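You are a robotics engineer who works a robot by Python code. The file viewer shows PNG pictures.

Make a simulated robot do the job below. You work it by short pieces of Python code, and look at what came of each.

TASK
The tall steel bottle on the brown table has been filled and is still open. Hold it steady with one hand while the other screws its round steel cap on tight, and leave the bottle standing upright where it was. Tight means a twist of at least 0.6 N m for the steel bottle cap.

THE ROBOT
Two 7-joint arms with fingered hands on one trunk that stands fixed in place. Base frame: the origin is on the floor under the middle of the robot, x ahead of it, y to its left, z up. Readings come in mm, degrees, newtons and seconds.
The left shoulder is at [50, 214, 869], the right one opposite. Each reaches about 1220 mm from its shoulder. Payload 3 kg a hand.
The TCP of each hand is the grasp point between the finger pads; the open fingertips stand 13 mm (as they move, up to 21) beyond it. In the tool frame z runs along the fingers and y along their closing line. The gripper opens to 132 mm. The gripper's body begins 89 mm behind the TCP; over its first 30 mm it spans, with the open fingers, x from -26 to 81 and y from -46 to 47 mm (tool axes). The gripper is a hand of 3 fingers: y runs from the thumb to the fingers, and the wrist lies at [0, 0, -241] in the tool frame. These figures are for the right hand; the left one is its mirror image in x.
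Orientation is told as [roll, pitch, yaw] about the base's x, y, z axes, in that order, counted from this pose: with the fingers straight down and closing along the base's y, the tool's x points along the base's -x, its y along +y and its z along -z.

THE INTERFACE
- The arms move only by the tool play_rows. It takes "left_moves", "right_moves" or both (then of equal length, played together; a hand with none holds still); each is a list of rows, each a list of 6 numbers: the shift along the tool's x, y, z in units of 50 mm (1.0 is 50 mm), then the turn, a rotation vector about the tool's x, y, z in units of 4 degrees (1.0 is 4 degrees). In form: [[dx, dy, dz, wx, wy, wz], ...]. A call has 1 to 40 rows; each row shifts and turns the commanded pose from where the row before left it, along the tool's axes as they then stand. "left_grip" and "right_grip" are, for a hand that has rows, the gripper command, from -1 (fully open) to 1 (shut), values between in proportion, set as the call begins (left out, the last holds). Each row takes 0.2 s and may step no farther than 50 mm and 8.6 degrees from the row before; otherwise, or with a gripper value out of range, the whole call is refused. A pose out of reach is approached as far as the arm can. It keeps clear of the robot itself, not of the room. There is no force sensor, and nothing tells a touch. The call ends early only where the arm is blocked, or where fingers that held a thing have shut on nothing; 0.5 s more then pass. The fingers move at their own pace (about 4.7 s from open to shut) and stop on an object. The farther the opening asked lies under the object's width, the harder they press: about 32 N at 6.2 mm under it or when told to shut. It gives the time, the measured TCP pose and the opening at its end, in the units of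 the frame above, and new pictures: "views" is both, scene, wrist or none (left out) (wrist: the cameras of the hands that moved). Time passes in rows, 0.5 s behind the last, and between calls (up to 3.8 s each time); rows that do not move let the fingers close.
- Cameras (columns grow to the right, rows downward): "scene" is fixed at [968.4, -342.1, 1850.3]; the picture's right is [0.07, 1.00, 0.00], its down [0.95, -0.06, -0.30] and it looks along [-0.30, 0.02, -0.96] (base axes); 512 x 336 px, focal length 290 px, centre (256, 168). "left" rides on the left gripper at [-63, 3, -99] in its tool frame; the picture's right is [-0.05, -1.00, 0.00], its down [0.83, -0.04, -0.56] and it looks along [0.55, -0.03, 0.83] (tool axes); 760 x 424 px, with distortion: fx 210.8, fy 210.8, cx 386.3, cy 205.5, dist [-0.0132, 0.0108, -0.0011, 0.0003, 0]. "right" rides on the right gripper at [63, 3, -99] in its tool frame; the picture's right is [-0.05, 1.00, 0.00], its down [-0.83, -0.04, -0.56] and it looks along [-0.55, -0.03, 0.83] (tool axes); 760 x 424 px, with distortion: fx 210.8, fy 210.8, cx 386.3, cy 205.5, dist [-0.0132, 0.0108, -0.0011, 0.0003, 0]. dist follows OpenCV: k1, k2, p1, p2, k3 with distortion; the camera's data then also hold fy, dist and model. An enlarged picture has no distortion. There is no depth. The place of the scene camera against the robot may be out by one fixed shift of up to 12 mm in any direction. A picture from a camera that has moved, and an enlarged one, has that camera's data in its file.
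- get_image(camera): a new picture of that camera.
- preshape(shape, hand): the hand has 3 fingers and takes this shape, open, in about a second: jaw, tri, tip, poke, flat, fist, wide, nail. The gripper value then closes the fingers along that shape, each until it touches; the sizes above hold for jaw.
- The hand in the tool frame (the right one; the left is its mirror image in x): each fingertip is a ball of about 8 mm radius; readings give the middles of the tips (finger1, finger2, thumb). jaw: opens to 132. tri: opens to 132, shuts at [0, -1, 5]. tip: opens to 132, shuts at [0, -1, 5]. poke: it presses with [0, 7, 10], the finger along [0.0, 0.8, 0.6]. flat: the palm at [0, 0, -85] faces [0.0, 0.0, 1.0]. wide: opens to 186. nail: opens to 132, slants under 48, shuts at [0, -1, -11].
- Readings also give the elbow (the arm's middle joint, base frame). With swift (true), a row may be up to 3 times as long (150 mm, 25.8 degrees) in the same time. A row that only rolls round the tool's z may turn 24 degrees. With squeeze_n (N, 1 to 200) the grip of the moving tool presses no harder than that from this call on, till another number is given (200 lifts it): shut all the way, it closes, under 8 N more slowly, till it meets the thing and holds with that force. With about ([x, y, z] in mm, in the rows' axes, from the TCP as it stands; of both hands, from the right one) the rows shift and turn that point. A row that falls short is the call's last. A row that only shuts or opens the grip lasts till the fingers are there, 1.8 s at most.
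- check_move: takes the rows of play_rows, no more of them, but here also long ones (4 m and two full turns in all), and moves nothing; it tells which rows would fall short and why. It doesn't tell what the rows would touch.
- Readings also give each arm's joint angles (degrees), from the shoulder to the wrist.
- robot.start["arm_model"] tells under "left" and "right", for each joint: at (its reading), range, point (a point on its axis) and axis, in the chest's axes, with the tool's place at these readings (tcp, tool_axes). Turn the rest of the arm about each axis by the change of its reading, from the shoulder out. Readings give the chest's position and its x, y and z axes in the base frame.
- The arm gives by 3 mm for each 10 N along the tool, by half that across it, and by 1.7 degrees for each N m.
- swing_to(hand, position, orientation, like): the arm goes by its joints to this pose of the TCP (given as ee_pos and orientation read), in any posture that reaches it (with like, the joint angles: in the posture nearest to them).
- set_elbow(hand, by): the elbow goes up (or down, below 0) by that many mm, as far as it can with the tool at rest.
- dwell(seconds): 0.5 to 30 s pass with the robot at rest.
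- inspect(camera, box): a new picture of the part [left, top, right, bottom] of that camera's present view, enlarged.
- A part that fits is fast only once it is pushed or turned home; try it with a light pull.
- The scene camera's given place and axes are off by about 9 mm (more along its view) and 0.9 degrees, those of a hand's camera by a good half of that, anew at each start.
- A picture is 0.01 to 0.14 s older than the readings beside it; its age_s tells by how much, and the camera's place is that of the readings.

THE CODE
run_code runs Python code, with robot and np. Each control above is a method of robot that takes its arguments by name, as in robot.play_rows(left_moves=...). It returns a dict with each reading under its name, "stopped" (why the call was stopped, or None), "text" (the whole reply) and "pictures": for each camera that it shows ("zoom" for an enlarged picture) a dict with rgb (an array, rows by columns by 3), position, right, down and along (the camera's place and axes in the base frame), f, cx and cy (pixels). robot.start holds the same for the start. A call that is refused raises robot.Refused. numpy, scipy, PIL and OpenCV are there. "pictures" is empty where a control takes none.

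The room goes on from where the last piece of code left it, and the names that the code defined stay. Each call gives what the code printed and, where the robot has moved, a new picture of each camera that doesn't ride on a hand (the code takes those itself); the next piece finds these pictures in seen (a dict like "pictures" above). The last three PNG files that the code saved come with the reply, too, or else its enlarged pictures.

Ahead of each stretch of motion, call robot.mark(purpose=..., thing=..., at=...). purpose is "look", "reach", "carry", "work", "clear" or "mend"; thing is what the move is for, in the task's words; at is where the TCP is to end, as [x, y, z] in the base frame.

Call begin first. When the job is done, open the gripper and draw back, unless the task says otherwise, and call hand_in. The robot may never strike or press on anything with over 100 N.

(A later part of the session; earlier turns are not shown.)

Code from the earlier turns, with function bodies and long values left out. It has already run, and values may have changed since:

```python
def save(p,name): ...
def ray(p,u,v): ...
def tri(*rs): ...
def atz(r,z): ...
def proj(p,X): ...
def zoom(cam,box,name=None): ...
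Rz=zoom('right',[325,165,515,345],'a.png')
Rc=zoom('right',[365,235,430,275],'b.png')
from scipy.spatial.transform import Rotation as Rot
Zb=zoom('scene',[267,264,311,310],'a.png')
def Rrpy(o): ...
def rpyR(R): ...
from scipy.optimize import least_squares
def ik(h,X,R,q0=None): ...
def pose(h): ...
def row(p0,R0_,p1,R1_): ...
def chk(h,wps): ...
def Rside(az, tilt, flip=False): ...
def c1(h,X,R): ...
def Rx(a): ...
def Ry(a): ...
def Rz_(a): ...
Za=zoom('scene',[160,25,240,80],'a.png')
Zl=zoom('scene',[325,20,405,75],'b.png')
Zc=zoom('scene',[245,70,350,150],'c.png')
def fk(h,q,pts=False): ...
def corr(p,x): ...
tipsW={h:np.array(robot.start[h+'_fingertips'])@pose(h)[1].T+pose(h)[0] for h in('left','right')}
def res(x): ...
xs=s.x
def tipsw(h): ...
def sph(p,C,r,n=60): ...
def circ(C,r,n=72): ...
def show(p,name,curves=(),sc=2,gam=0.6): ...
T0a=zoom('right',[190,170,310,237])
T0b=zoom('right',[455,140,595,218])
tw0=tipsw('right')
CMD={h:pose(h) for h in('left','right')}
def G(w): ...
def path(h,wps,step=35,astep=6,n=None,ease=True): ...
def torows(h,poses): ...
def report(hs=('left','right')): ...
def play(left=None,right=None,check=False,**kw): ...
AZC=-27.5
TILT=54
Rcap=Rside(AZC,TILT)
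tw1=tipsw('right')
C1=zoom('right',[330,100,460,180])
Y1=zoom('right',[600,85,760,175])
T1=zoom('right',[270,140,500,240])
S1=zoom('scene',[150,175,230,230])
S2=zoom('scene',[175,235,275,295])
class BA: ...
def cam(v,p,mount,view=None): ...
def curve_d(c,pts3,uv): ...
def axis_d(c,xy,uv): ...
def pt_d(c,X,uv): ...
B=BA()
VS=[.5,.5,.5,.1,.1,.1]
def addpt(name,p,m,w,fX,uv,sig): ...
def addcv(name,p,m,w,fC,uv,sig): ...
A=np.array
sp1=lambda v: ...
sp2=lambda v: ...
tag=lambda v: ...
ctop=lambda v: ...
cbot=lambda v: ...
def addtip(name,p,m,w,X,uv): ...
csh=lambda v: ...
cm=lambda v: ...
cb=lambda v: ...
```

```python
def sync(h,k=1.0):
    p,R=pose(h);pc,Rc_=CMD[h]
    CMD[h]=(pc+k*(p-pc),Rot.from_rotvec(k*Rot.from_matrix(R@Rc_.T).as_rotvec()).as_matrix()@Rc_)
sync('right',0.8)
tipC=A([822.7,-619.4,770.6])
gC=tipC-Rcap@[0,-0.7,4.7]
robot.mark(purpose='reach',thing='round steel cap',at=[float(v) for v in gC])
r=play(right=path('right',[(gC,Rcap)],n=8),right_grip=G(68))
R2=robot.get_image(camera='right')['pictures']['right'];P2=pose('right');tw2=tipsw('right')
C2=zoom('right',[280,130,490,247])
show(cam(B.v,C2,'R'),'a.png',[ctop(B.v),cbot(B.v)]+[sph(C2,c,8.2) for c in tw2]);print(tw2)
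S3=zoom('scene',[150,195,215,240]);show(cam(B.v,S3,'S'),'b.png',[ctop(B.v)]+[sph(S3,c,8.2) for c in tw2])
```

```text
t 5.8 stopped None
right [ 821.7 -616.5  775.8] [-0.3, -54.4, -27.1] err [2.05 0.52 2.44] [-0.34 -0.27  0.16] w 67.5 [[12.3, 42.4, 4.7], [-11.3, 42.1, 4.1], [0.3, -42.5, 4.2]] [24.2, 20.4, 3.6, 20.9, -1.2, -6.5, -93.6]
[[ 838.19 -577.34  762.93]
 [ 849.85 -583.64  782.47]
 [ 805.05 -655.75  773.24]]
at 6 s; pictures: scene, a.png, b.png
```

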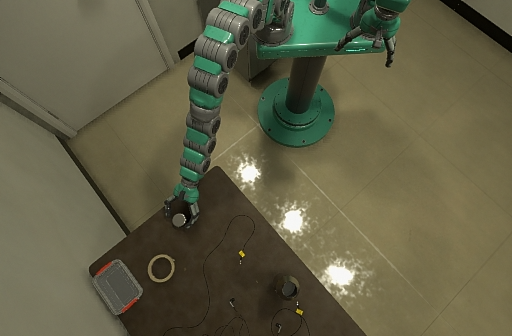

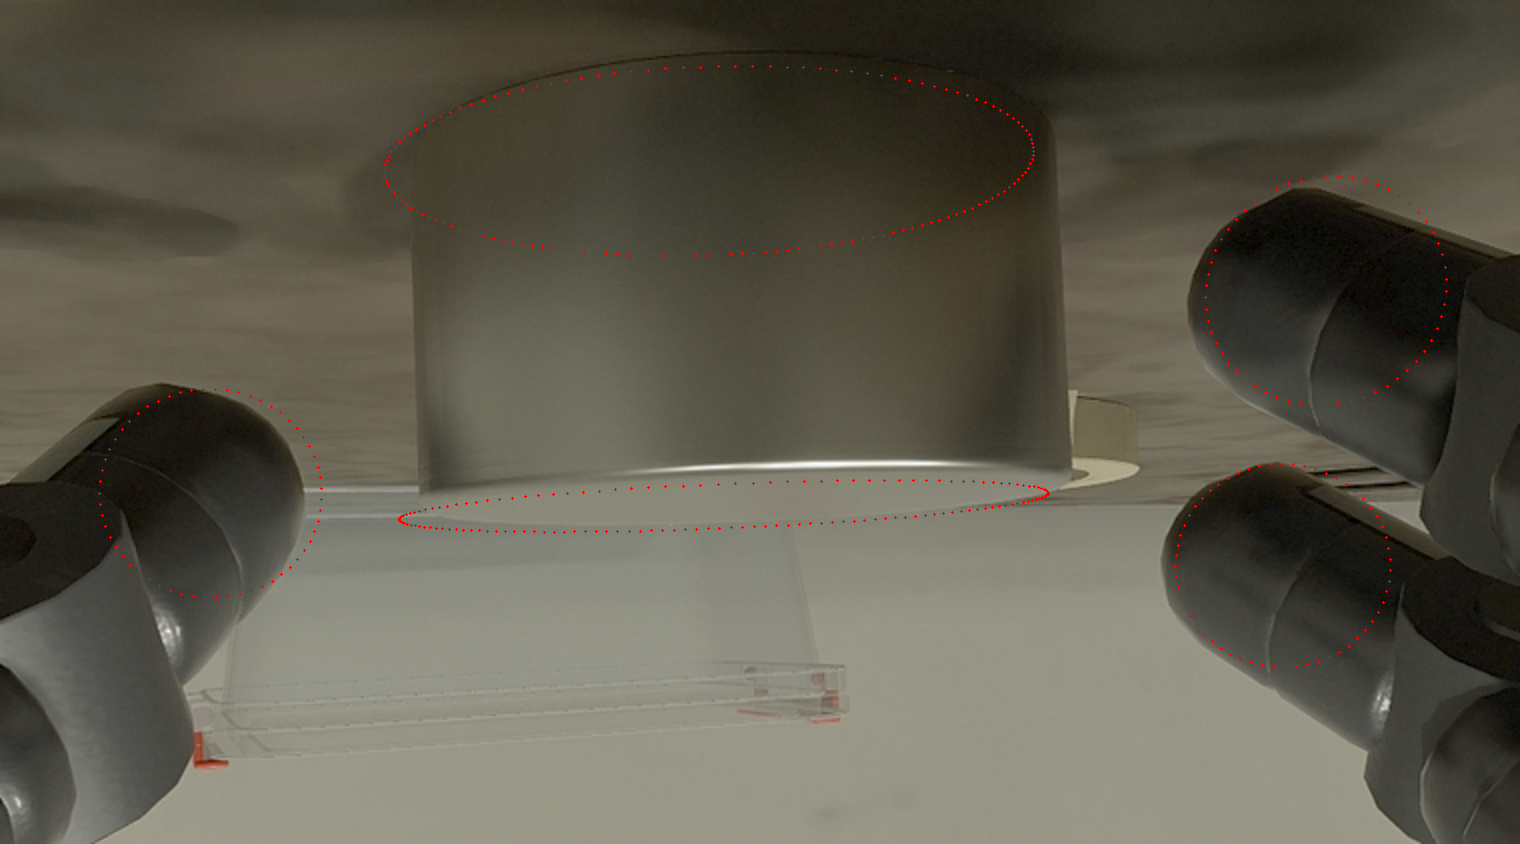

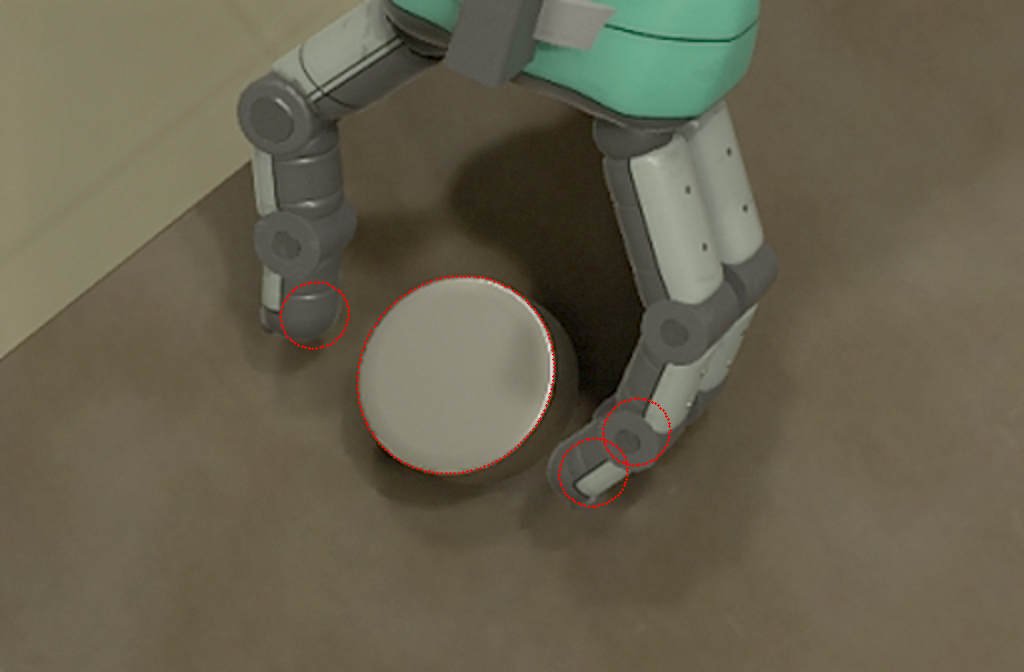

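```python
VS=[.8,.8,.8,.2,.2,.2]
for k in('r0','r1'):B.pr[k]=(np.zeros(6),A(VS))
B.add('r2',np.zeros(6),VS)
addcv('capTr2',C2,'R','r2',ctop,A([[420,497],[1072,474],[750,466],[900,463]])/2,2)
addcv('capBr2',C2,'R','r2',cbot,A([[440,113],[550,75],[750,51],[950,70],[1030,103]])/2,2)
B.terms.append(('capSr2',lambda v:(axis_d(cam(v,C2,'R','r2'),v['cap'][:2],A([[413,280],[418,450],[1060,220],[1068,400]])/2)-v['cap'][2])/.15))
B.add('T2',tw2.ravel(),2)
def addtip2(name,p,m,w,fX,uv):B.terms.append((name,lambda v:(pt_d(cam(v,p,m,w),fX(v),uv)-v['tipr'])/.5))
addtip2('t2',C2,'R','r2',lambda v:v['T2'][6:],A([[230,399],[272,427],[297,465],[304,512],[288,555]])/2)
addtip2('f12',C2,'R','r2',lambda v:v['T2'][:3],A([[1250,208],[1207,245],[1188,302],[1205,357],[1250,393]])/2)
addtip2('f22',C2,'R','r2',lambda v:v['T2'][3:6],A([[1222,477],[1178,510],[1161,560],[1176,610],[1220,648]])/2)
addpt('tipsR2',S3,'S',None,lambda v:v['T2'][3:].reshape(2,3),A([[582,470],[306,308]])/2,1.2)
B.solve(False);print({k:B.v[k] for k in('S','R','r0','r1','r2','bot','zsh','mouth','cap','tz')})
T=B.v['T2'].reshape(3,3)-np.r_[B.v['cap'][:2],B.v['tz']]
print(T@Rz_(AZC))
print(P2[1].T@(C2['position']-P2[0]))
```

```text
{'S': array([  5.31,   3.39, -14.54,   0.01,  -0.19,   0.01]), 'R': array([ 2.71,  2.31,  3.02,  0.45, -0.26,  0.17]), 'r0': array([ 0.65, -0.3 , -1.23,  0.09, -0.04,  0.09]), 'r1': array([ 0.23, -0.06,  1.39,  0.11,  0.03,  0.05]), 'r2': array([-0.72,  0.53,  0.04, -0.07, -0.07, -0.08]), 'bot': array([1067.32, -251.38,   35.02]), 'zsh': array([936.04]), 'mouth': array([995.08,  21.24]), 'cap': array([ 823.03, -619.11,   24.69,   25.93]), 'tz': array([750.72])}
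[[ -4.79  41.82  13.27]
 [  8.08  41.62  32.39]
 [  0.41 -43.08  23.91]]
[ 63.18   2.27 -99.25]
at 6 s; pictures: none, as the robot has not moved
```

```python
p,R=CMD['right'];p2=p+Rz_(AZC)@[-1,0,-3.7]
play(right=[(p2,R)],right_grip=G(58))
play(right=[(p2,R)]*4,right_grip=1,squeeze_n=12)
C3=zoom('right',[280,130,490,247]);tw3=tipsw('right')
show(cam(B.v,C3,'R'),'a.png',[ctop(B.v),cbot(B.v)])
S4=zoom('scene',[150,195,215,240]);show(cam(B.v,S4,'S'),'b.png',[ctop(B.v)])
```

```text
t 6.5 stopped None
right [ 819.7 -616.1  771.5] [-0.3, -54.4, -27.1] err [0.94 0.46 1.84] [-0.34 -0.27  0.16] w 56.6 [[10.9, 36.5, 4.3], [-12.0, 37.8, 4.9], [-0.1, -37.3, 4.1]] [24.2, 20.6, 3.6, 20.9, -1.3, -6.6, -93.5]
t 8.2 stopped None
right [ 819.7 -616.2  771.7] [-0.2, -54.3, -27.3] err [0.94 0.36 2.04] [-0.24 -0.21  0.04] w 43.6 [[11.1, 29.6, 5.8], [-11.7, 28.8, 4.7], [-0.7, -30.6, 4.2]] [24.1, 20.6, 3.6, 20.9, -1.4, -6.6, -93.4]
at 8 s; pictures: scene, a.png, b.png
```

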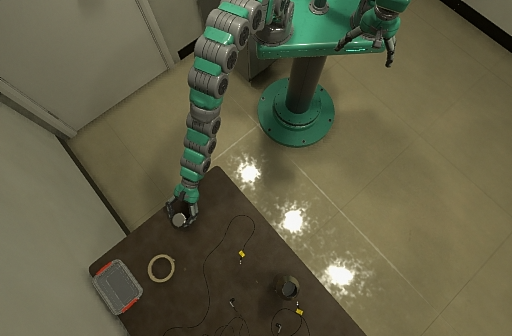

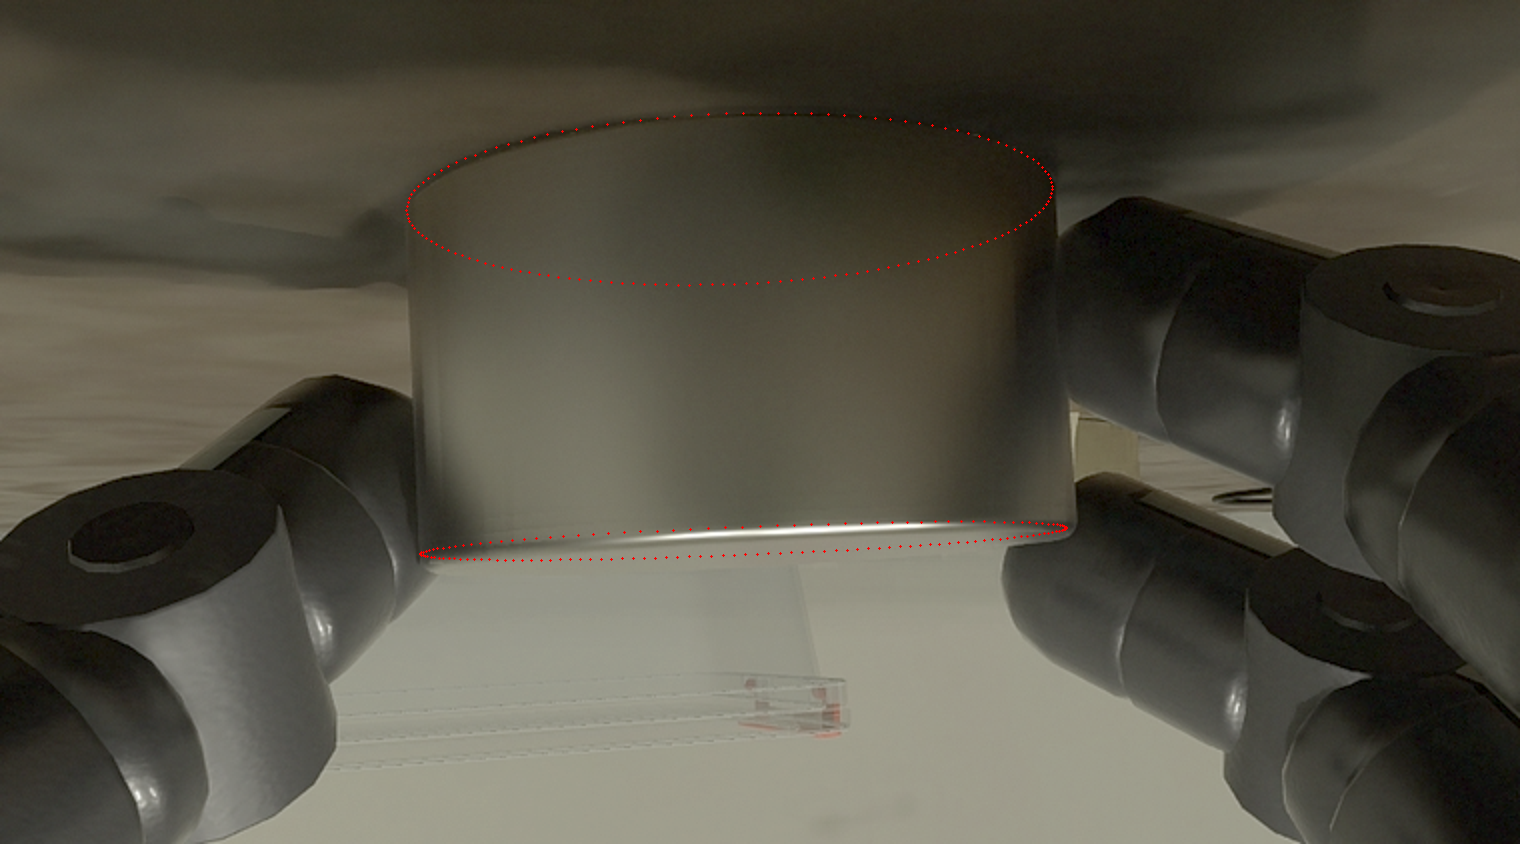

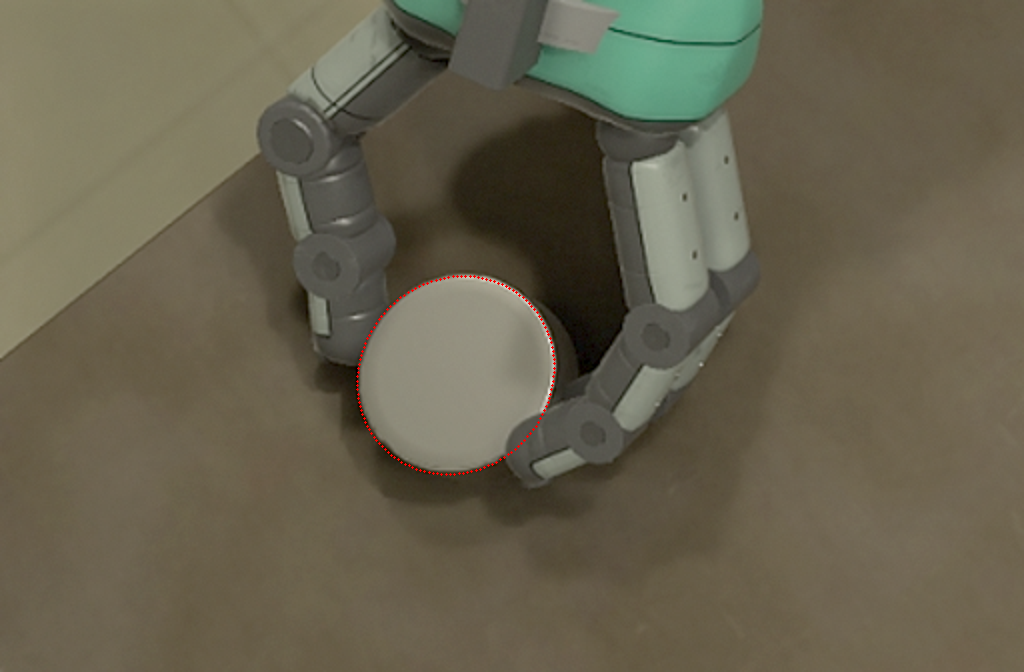

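```python
AZB=-2.2;Rb=Rside(AZB,TILT)
robot.mark(purpose='carry',thing='round steel cap',at=[1063.5,-251.,1005.])
p,R=CMD['right']
play(right=path('right',[(p+[6,6,35],R)],n=4))
C4=zoom('right',[280,130,490,247]);show(C4,'a.png')
```

```text
t 9.5 stopped None
right [ 826.9 -610.4  807.2] [-0.3, -54.3, -27.2] err [2.14 0.16 2.54] [-0.29 -0.19  0.06] w 43.5 [[11.1, 29.6, 5.8], [-11.7, 28.8, 4.7], [-0.7, -30.6, 4.2]] [24.6, 19.5, 2.3, 21.0, 2.0, -5.6, -94.7]
at 9 s; pictures: scene, a.png
```

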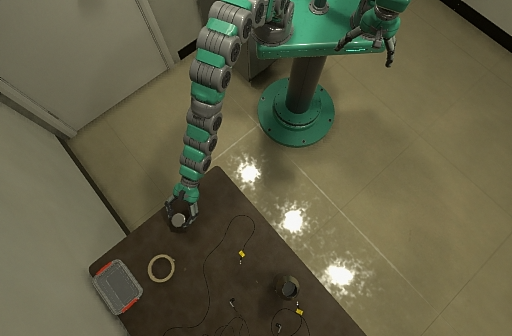

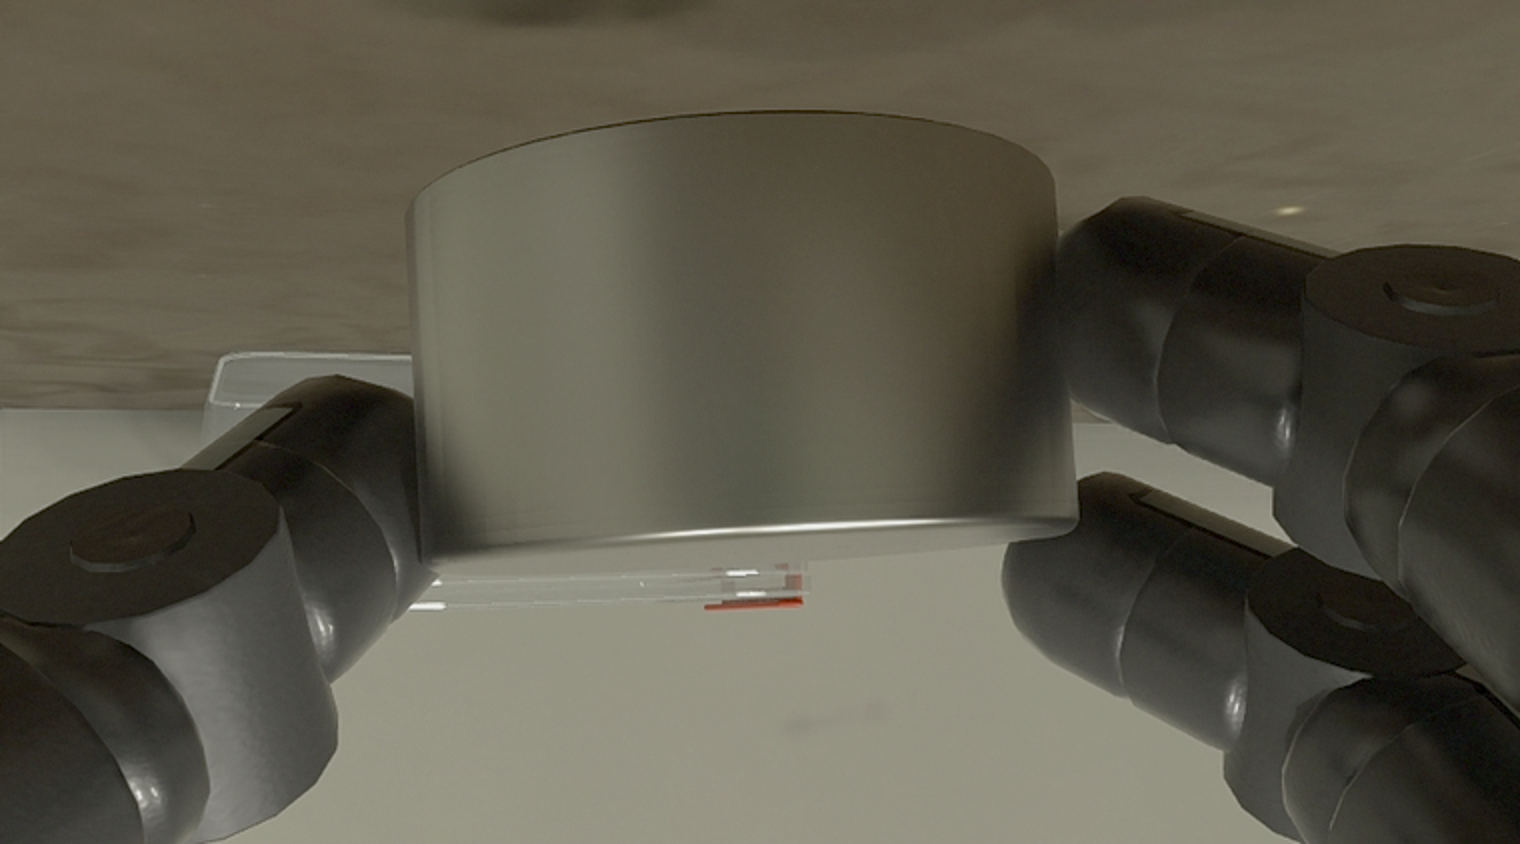

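```python
def circ3(C,n,r,N=145):
    n=n/np.linalg.norm(n);a=np.cross([0,1,0.],n);a/=np.linalg.norm(a);b=np.cross(n,a);t=np.linspace(0,2*np.pi,N)
    return C+r*(np.outer(np.cos(t),a)+np.outer(np.sin(t),b))
def line_d(c,C,n,uv):
    out=[]
    for u in uv:
        o,d=ray(c,*u);m=np.cross(d,n);out.append(abs(m@(C-o))/np.linalg.norm(m))
    return A(out)
CR,CHT=24.7,26.0
def nrm(x): n=A([np.tan(np.radians(x[0])),np.tan(np.radians(x[1])),1]);return n/np.linalg.norm(n)
c4=cam(B.v,C4,'R')
def f(x):
    C=x[:3];n=nrm(x[3:])
    return np.r_[curve_d(c4,circ3(C,n,CR),A([[430,183],[510,148],[620,122],[780,110],[920,120],[1020,148]])/2),
      curve_d(c4,circ3(C+n*(CHT-.4),n,CR-.4),A([[680,535],[800,527],[920,522]])/2),
      curve_d(c4,circ3(C+n*CHT,n,CR-1),A([[730,568],[800,563],[900,554],[980,546]])/2),
      (line_d(c4,C,n,A([[407,240],[412,370],[419,520],[1056,215],[1075,450],[1077,480]])/2)-CR)*6.5]
s=least_squares(f,[829,-613,786,0,0]);print(s.x,s.fun)
n=nrm(s.x[3:]);print('tilt along az, across',np.degrees(n@Rz_(AZC))[:2])
Acam=lambda c:A([c['right'],c['down'],c['along']]).T
capC_cam=Acam(c4).T@(s.x[:3]-c4['position']);capN_cam=Acam(c4).T@n
p,R=pose('right');capC_tool=R.T@(s.x[:3]-p);capN_tool=R.T@n;print(capC_tool,capN_tool)
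def inplane(X,t): return (A(X,float),Rside(np.degrees(np.arctan2(X[1]+213.8,X[0]-51.3)),t))
wps=[inplane([880,-520,930],54),inplane([960,-340,1015],53.5),inplane([1000,-262,1024],53)]
play(right=path('right',wps,step=45),check=True)
```

```text
[ 828.61 -610.42  785.61    0.06    1.22] [ 0.05 -0.08  0.9   0.56 -0.32 -0.88 -0.41 -0.15 -0.19  0.5   0.2  -0.49
 -0.64 -0.68 -0.02  0.18 -0.56  0.41  0.33]
tilt along az, across [-0.51  1.11]
[16.64  0.83 13.84] [-0.81  0.02 -0.59]
every row is in reach
right fingertips at the last pose, as now bent (base frame): [[998.0, -231.0, 1012.0], [1013.0, -233.0, 1031.0], [1002.0, -291.0, 1022.0]]
at 9 s; pictures: scene
```

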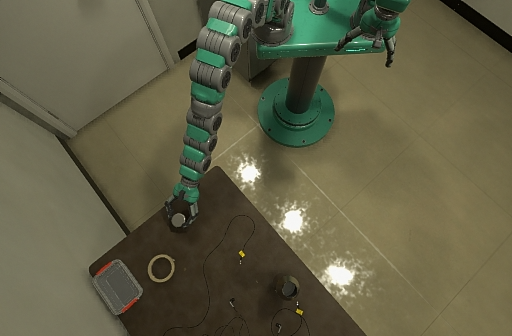

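```python
sync('right',0.85)
def align(a,b):
    c=np.cross(a,b);return Rot.from_rotvec(c/np.linalg.norm(c)*np.arctan2(np.linalg.norm(c),a@b)).as_matrix()
def level(R): return align(R@capN_tool,A([0,0,1.]))@R
wps=[inplane([880,-520,930],54),inplane([960,-340,1015],54),inplane([1000,-260,1024],54)]
wps=[(p,level(R)) for p,R in wps]
play(right=path('right',wps,step=45))
R5=robot.get_image(camera='right')['pictures']['right']
C5=zoom('right',[290,60,480,166]);show(cam(B.v,C5,'R'),'a.png',[cm(B.v),csh(B.v)])
show(cam(B.v,R5,'R'),'b.png',[cm(B.v),csh(B.v)])
S5=zoom('scene',[255,255,325,305]);show(cam(B.v,S5,'S'),'c.png',[cm(B.v)],sc=3)
```

```text
t 13.1 stopped None
right [ 999.5 -260.7 1022.8] [1.8, -53.9, -4.0] err [-0.5 -0.7 -1.2] [ 0.12 -0.13  0.24] w 43.5 [[11.1, 29.6, 5.8], [-11.7, 28.8, 4.7], [-0.7, -30.6, 4.2]] [1.6, 18.7, 1.2, 11.4, 1.7, 8.1, -92.5]
at 13 s; pictures: scene, a.png, b.png, c.png
```

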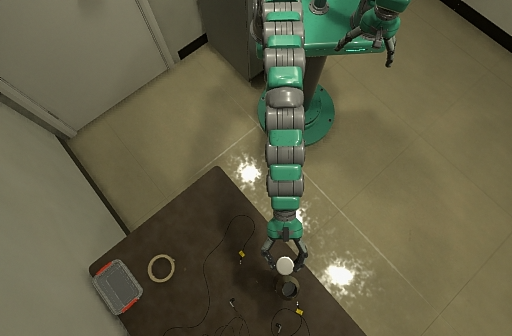

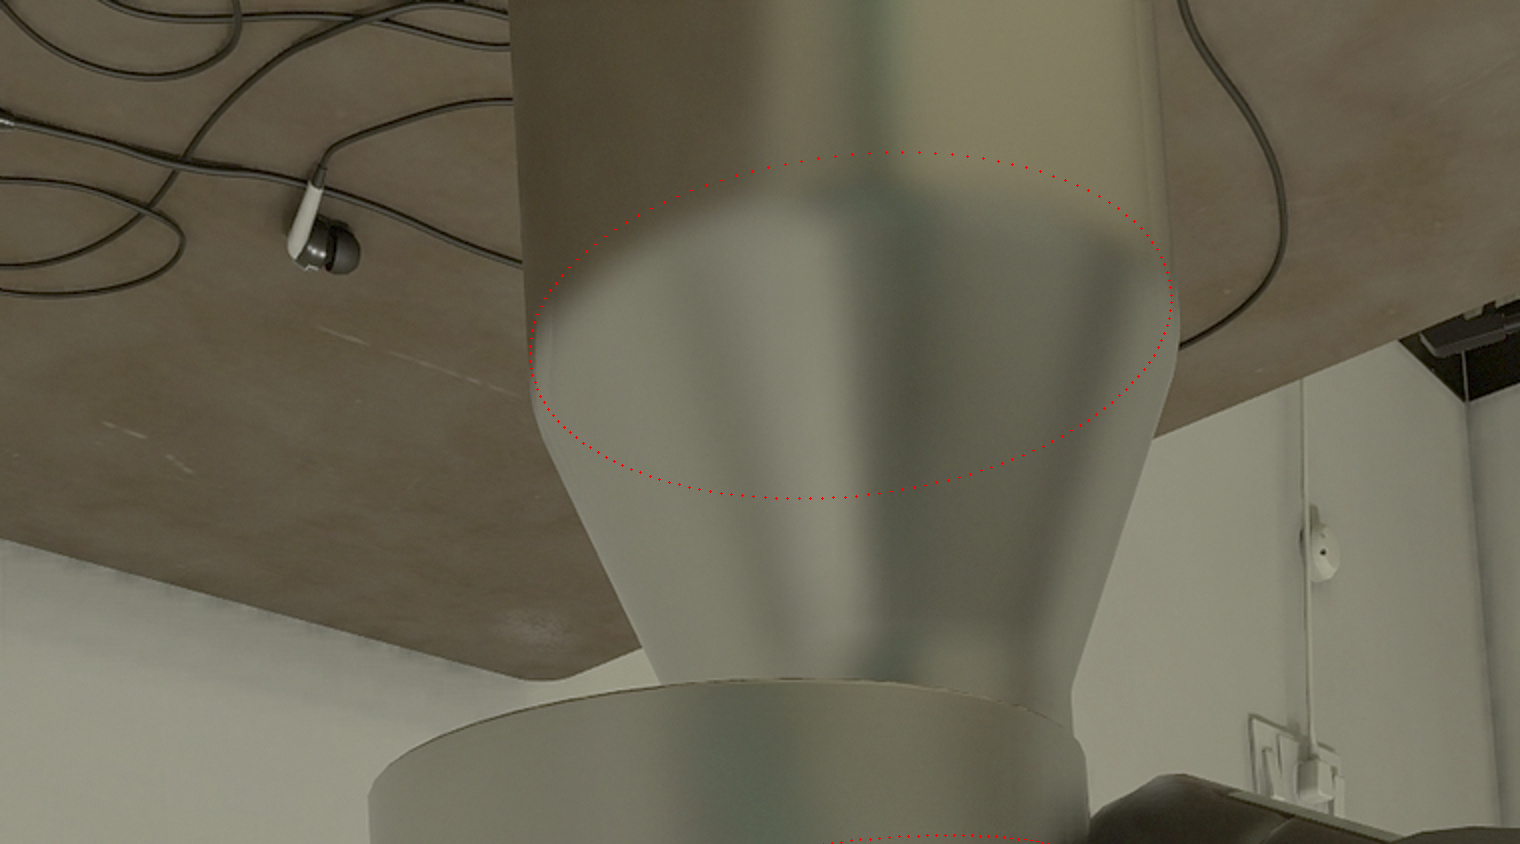

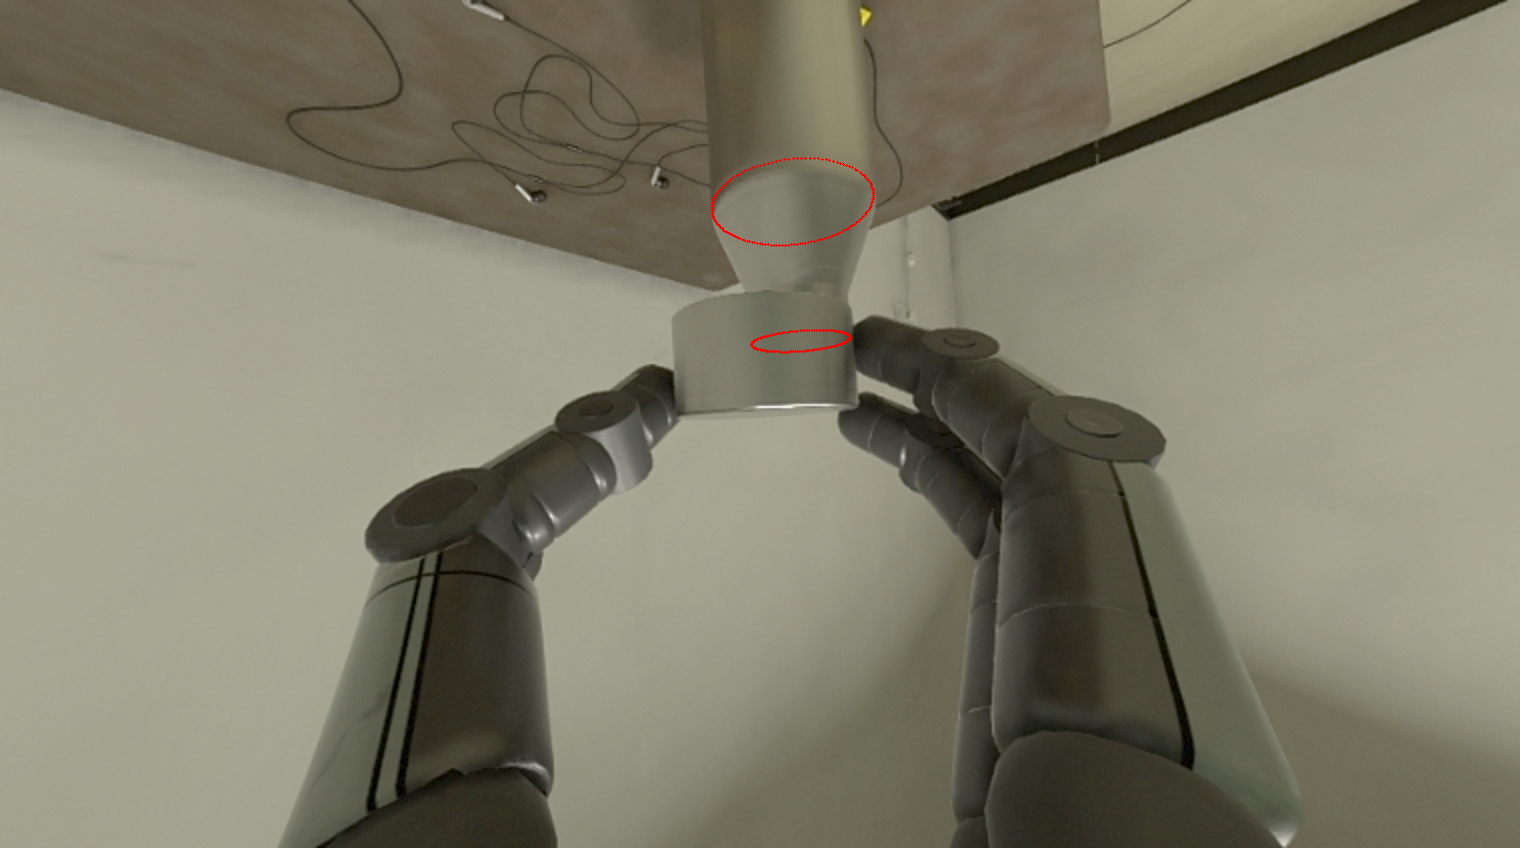

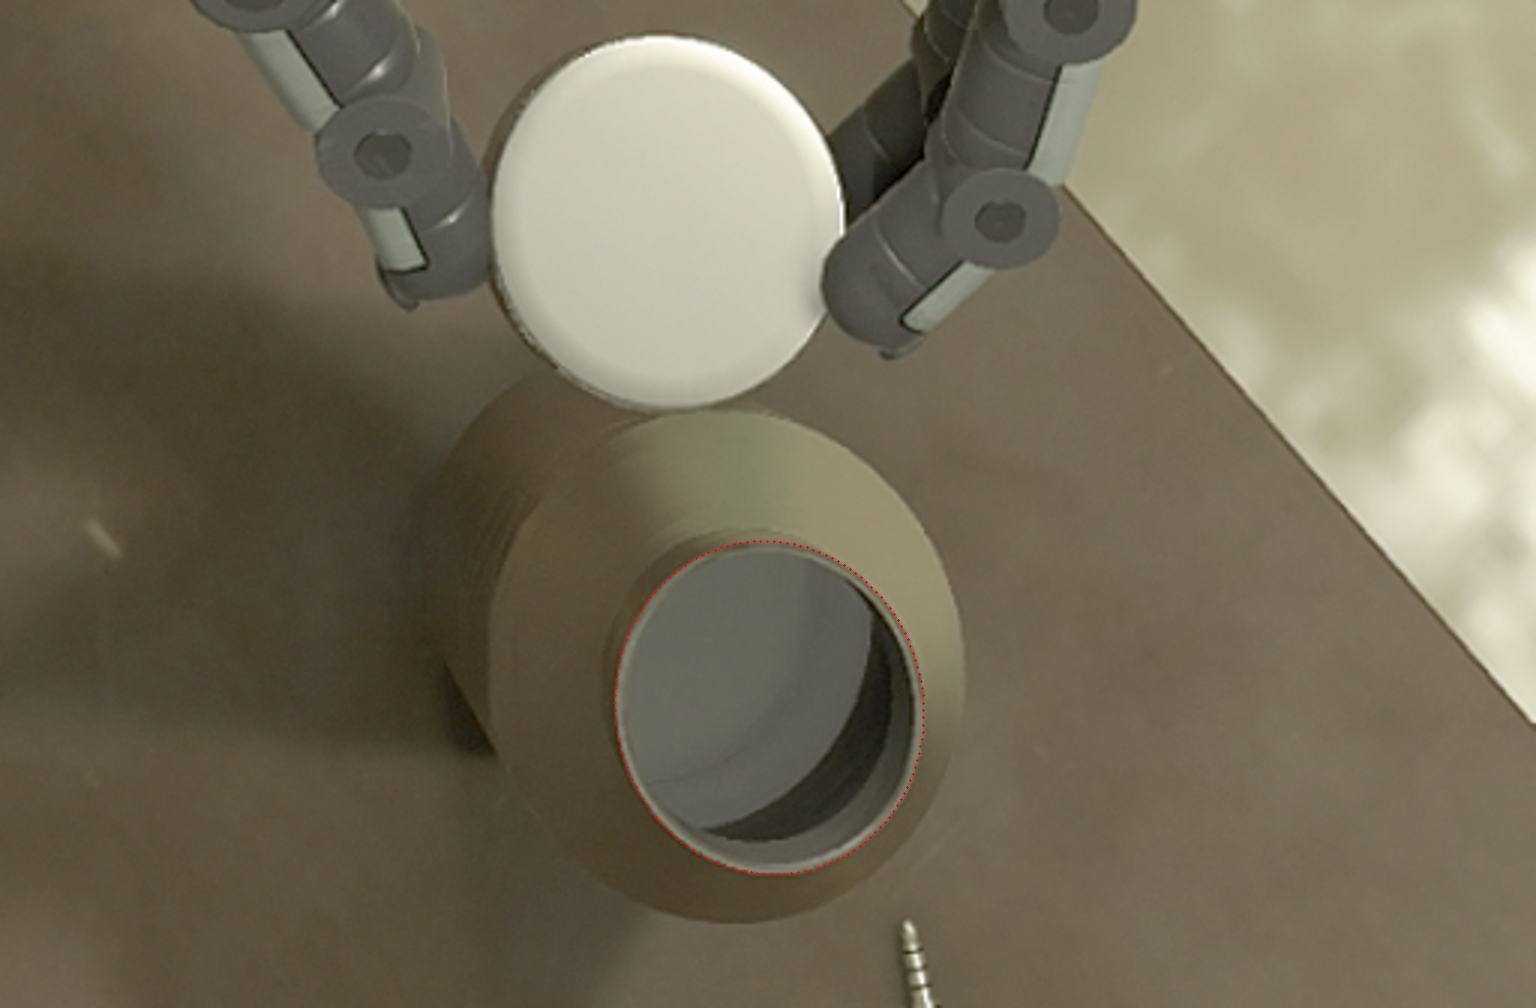

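```python
B.add('r5',np.zeros(6),VS);B.add('zn',977)
def cone_d(c,v,uv):
    out=[];k=(v['mouth'][1]-v['bot'][2])/(v['zn'][0]-v['zsh'][0])
    for u in uv:
        o,d=ray(c,*u);t=np.linspace(100,280,721);X=o+t[:,None]*d
        out.append(np.min(np.hypot(*(X[:,:2]-v['bot'][:2]).T)-(v['bot'][2]+k*(X[:,2]-v['zsh'][0]))))
    return A(out)
B.terms.append(('cone5',lambda v:cone_d(cam(v,C5,'R','r5'),v,A([[560,475],[610,581],[655,674],[1154,437],[1110,575],[1076,680]])/2)/.2))
B.terms.append(('cyl5',lambda v:(axis_d(cam(v,C5,'R','r5'),v['bot'][:2],A([[512,60],[524,280],[1157,50],[1174,250]])/2)-v['bot'][2])/.2))
B.terms.append(('neck5',lambda v:(axis_d(cam(v,C5,'R','r5'),v['bot'][:2],A([[1072,715]])/2)-v['mouth'][1])/.2))
def held(c): return c['position']+Acam(c)@capC_cam,Acam(c)@capN_cam
def heldtop(v,p,w):
    C,n=held(cam(v,p,'R',w));return circ3(C+n*(CHT-.5),n,CR-.1)
addcv('held5',S5,'S',None,lambda v:heldtop(v,C5,'r5'),A([[492,220],[845,215],[665,35],[672,408]])/3,.7)
B.solve(False);print({k:(B.v[k],B.sd[k]) for k in('S','R','r5','bot','zsh','zn','mouth','cap','tz')})
print({n:round(float(np.sqrt(np.mean(np.ravel(t(B.v))**2))),1) for n,t in B.terms})
C,n=held(cam(B.v,C5,'R','r5'));print(C,np.degrees(n[:2]))
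C5b=zoom('right',[280,130,490,247]);c=cam(B.v,C5b,'R');Cc,n=held(c);show(c,'a.png',[circ3(Cc,n,CR),circ3(Cc+n*CHT,n,CR-1)])
p,R=CMD['right']
for dz in (5,7,9):
    tgt=p+np.r_[B.v['bot'][:2],B.v['mouth'][0]+dz]-C;print(tgt,c1('right',tgt,R),ik('right',tgt,R,[2,25,0,2,0,15,-90]))
```

```text
{'S': (array([  5.49,   2.43, -15.2 ,  -0.04,  -0.2 ,  -0.  ]), array([1.58, 2.27, 1.09, 0.13, 0.09, 0.07])), 'R': (array([ 2.69,  1.93,  3.67,  0.43, -0.28,  0.18]), array([0.57, 0.61, 0.74, 0.15, 0.15, 0.13])), 'r5': (array([ 0.04, -0.65,  0.54,  0.02, -0.09,  0.03]), array([0.63, 0.88, 0.67, 0.19, 0.17, 0.15])), 'bot': (array([1067.18, -251.42,   35.05]), array([0.77, 0.68, 0.15])), 'zsh': (array([940.52]), array([1.56])), 'zn': (array([975.8]), array([1.45])), 'mouth': (array([998.2 ,  21.18]), array([2.66, 0.13])), 'cap': (array([ 823.33, -619.25,   24.67,   25.91]), array([0.6 , 0.48, 0.12, 0.18])), 'tz': (array([750.67]), array([0.58]))}
{'sp1S': 0.1, 'sp2S': 0.4, 'tagS': 0.5, 'sp1r0': 0.2, 'sp2r0': 0.5, 'tagr0': 0.5, 'sp1r1': 0.0, 'sp2r1': 0.2, 'tagr1': 0.2, 'capTr1': 0.4, 'capBr1': 0.3, 'capTS': 0.2, 'capTr0': 0.4, 'tipsR0': 0.8, 'tipsL0': 0.6, 'base': 0.4, 'tipsR1': 0.6, 't0': 0.2, 'f10': 0.4, 'f20': 0.4, 't1': 0.2, 'f11': 0.4, 'f21': 0.4, 'bm': 0.2, 'bs': 0.9, 'bb': 0.8, 'bedge': 0.2, 'capTr2': 0.8, 'capBr2': 0.4, 'capSr2': 0.3, 't2': 0.2, 'f12': 0.4, 'f22': 0.4, 'tipsR2': 0.2, 'cone5': 0.3, 'cyl5': 0.5, 'neck5': 0.1, 'held5': 2.2}
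[1002.38 -262.01 1001.01] [-0.14 -0.04]
[1064.79 -249.41 1026.19] every row is in reach (array([  1.62,  25.48,   0.24,   0.5 ,  -0.11,  15.93, -88.84]), np.float64(1.157287651499711e-05))
[1064.79 -249.41 1028.19] every row is in reach (array([  1.62,  25.54,   0.23,   0.31,  -0.11,  16.11, -88.84]), np.float64(1.3496466858537927e-05))
[1064.79 -249.41 1030.19] every row is in reach (array([  1.63,  25.6 ,   0.23,   0.12,  -0.11,  16.31, -88.84]), np.float64(1.5736581786798255e-05))
at 13 s; pictures: scene, a.png
```

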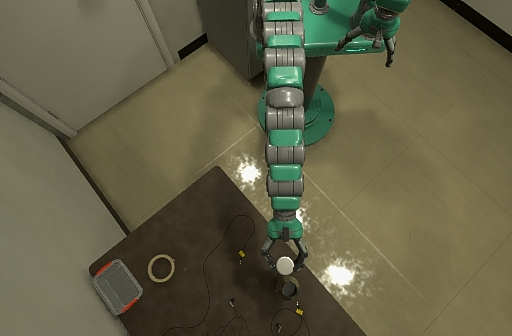

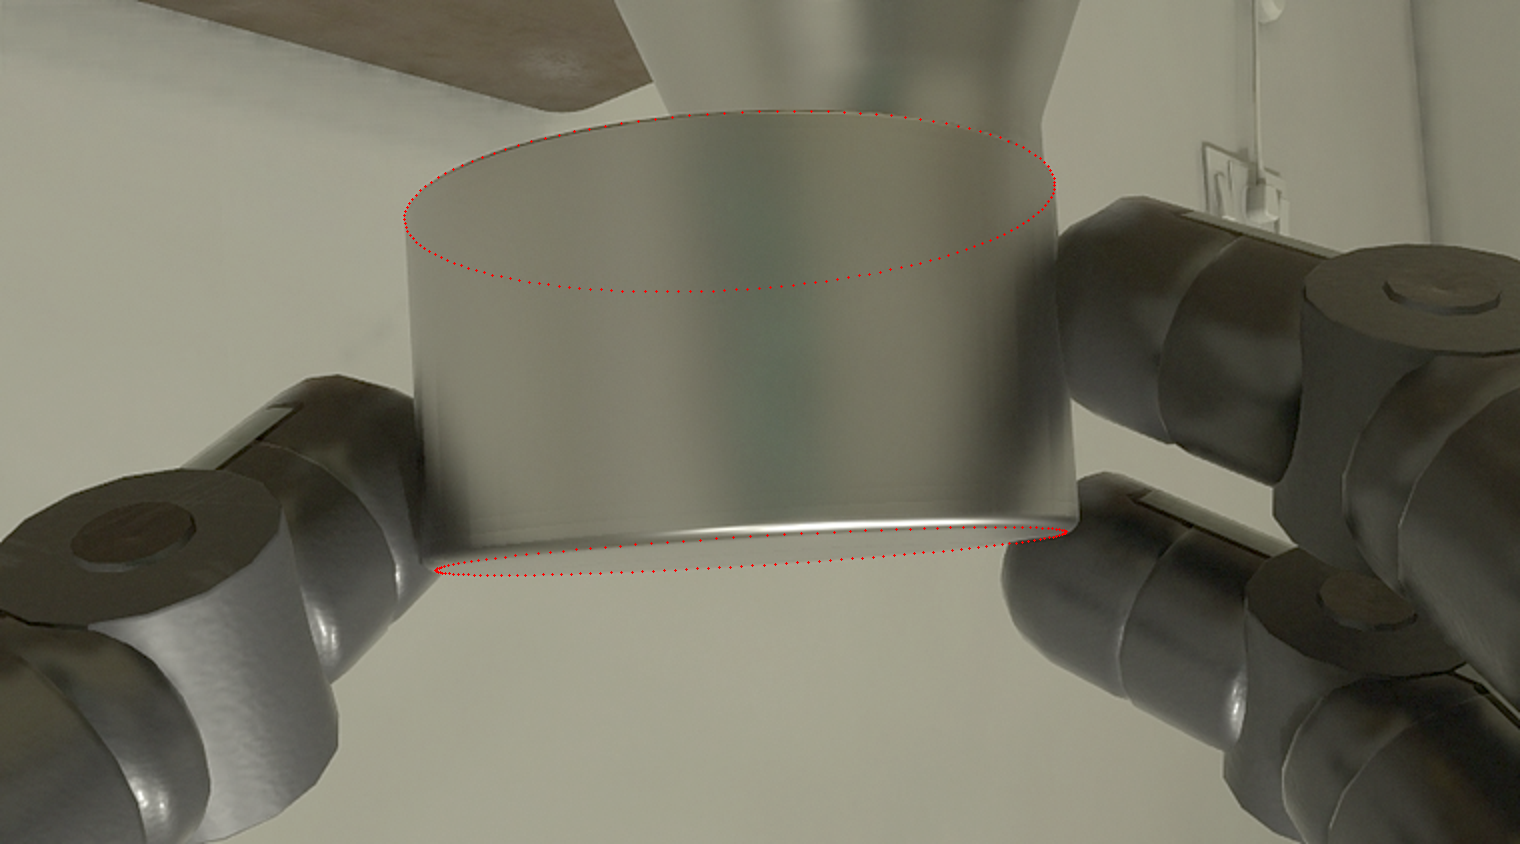

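```python
p,R=CMD['right'];tgt=p+np.r_[B.v['bot'][:2],B.v['mouth'][0]+8.5]-C
play(right=path('right',[(p+[18,4,5.5],R),(tgt,R)],n=7))
C6=zoom('right',[280,40,490,157]);c=cam(B.v,C6,'R');show(c,'a.png',[cm(B.v),csh(B.v)])
S6=zoom('scene',[267,264,311,310]);show(cam(B.v,S6,'S'),'b.png',[circ(np.r_[B.v['bot'][:2],1006.7+25.5],CR)],sc=3)
print(held(c))
```

```text
t 14.7 stopped None
right [1063.  -251.  1028.9] [1.7, -53.7, -4.0] err [-1.79 -1.59 -0.79] [0.08 0.07 0.16] w 43.5 [[11.1, 29.6, 5.8], [-11.7, 28.8, 4.7], [-0.7, -30.6, 4.2]] [6.2, 25.7, -2.7, -0.1, 0.1, 16.5, -87.3]
(array([1066.6 , -250.28, 1007.7 ]), array([ 0., -0.,  1.]))
at 15 s; pictures: scene, a.png, b.png
```

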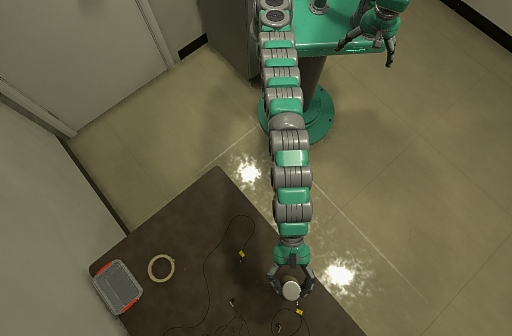

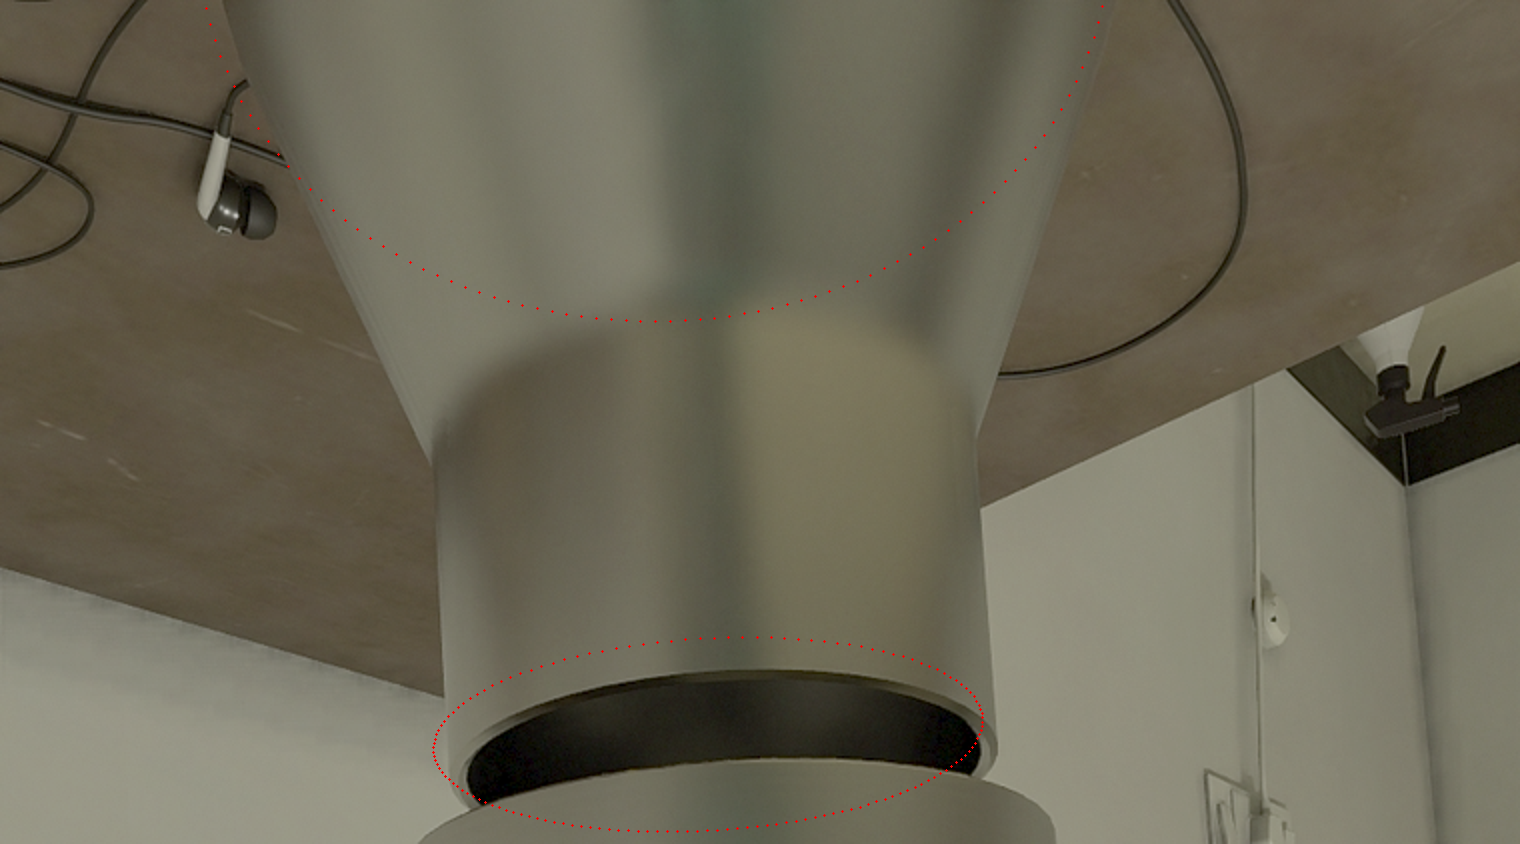

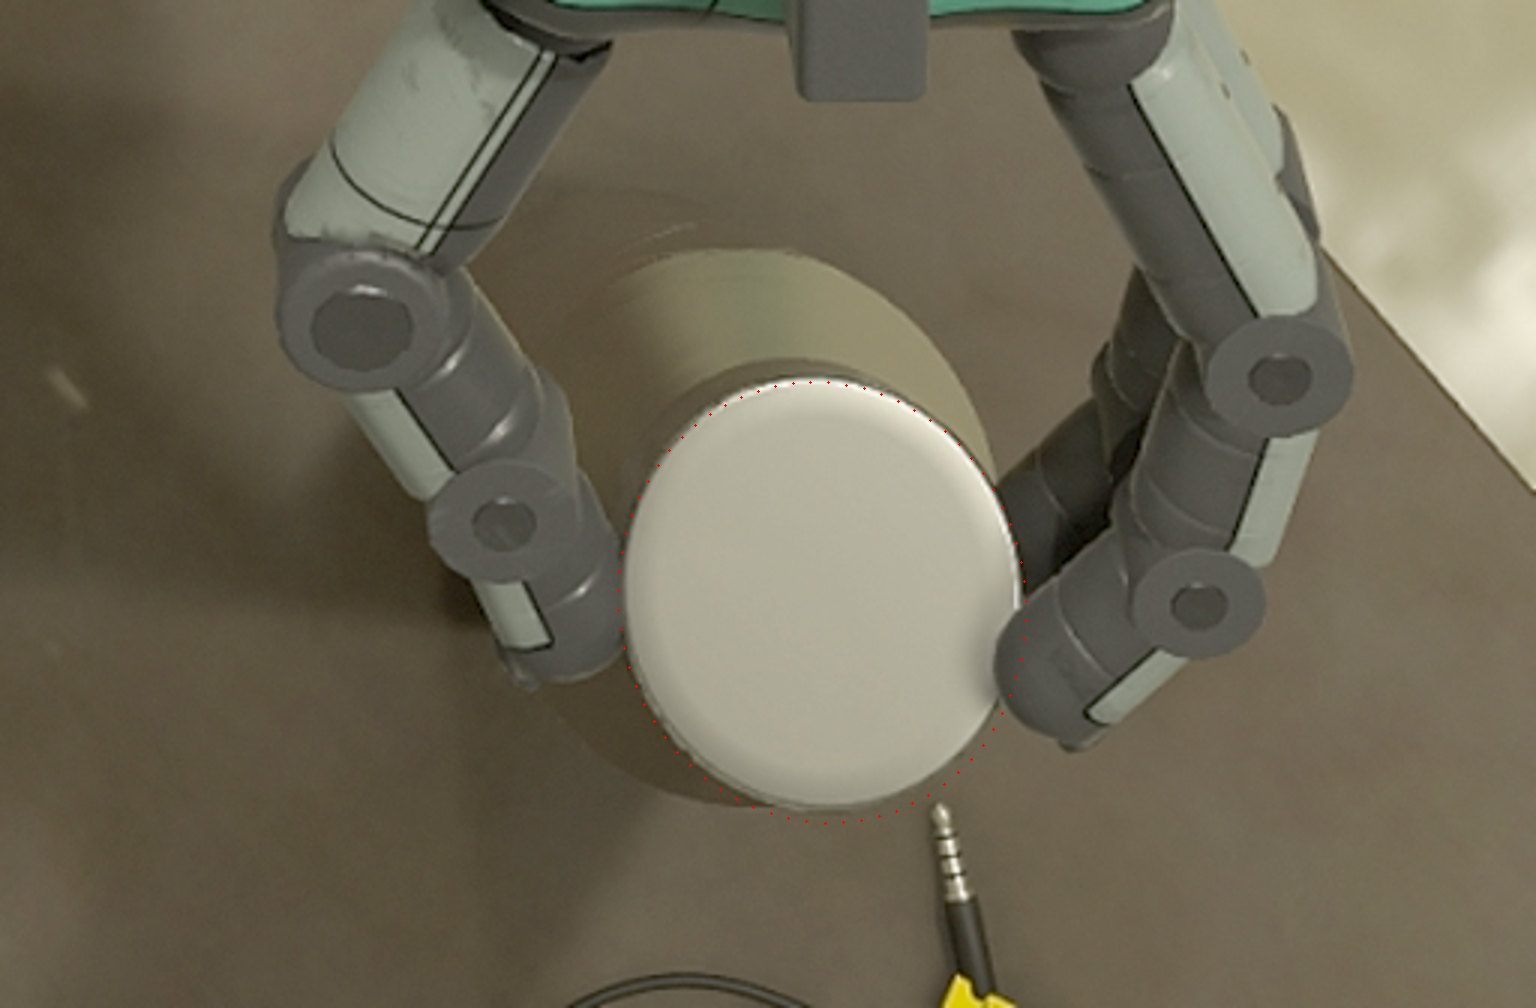

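```python
B.add('r6',np.zeros(6),VS)
addcv('m6',C6,'R','r6',cm,A([[448,780],[998,750],[750,670],[600,687],[900,683],[500,723]])/2,1.5)
B.terms.append(('neck6',lambda v:(axis_d(cam(v,C6,'R','r6'),v['bot'][:2],A([[432,480],[442,670],[978,460],[994,680]])/2)-v['mouth'][1])/.15))
def heldc(v,p,w):
    C,n=held(cam(v,p,'R',w));return C+n*(CHT-.5)
addpt('held6',S6,'S',None,lambda v:heldc(v,C6,'r6'),A([821,592])/3,.7)
B.solve(False);print({k:B.v[k] for k in('r6','bot','zsh','zn','mouth')})
C,n=held(cam(B.v,C6,'R','r6'));d=np.r_[B.v['bot'][:2],B.v['mouth'][0]]-C;print(C,d,np.degrees(n[:2]))
assert np.linalg.norm(d[:2])<2.5
p,R=CMD['right'];pM=p+d
play(right=path('right',[(pM+[0,0,2],R),(pM+[0,0,-14],R)],n=7))
C7=zoom('right',[280,40,490,250]);c=cam(B.v,C7,'R');Cc,n=held(c);show(c,'a.png',[circ3(Cc,n,CR),circ3(Cc+n*CHT,n,CR-1),cm(B.v),csh(B.v)]);print(Cc)
S7=zoom('scene',[267,264,311,310]);show(cam(B.v,S7,'S'),'b.png',[circ(np.r_[B.v['bot'][:2],B.v['mouth'][0]-14+25.5],CR),csh(B.v)],sc=3)
```

```text
{'r6': array([-0.57, -0.3 , -0.15,  0.  , -0.07, -0.02]), 'bot': array([1067.11, -251.24,   35.01]), 'zsh': array([940.98]), 'zn': array([976.]), 'mouth': array([999.99,  21.23])}
[1066.31 -251.1  1007.32] [ 0.8  -0.13 -7.33] [ 0.01 -0.23]
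t 16.4 stopped None
right [1065.9 -249.5 1006.9] [1.9, -53.9, -4.0] err [ 0.31  0.04 -1.46] [ 0.18 -0.13  0.32] w 42.2 [[11.1, 29.6, 5.8], [-11.8, 27.7, 5.1], [-0.7, -30.6, 4.2]] [6.5, 25.4, -2.9, 1.5, 0.1, 14.6, -87.1]
[1067.99 -251.97  985.18]
at 16 s; pictures: scene, a.png, b.png
```

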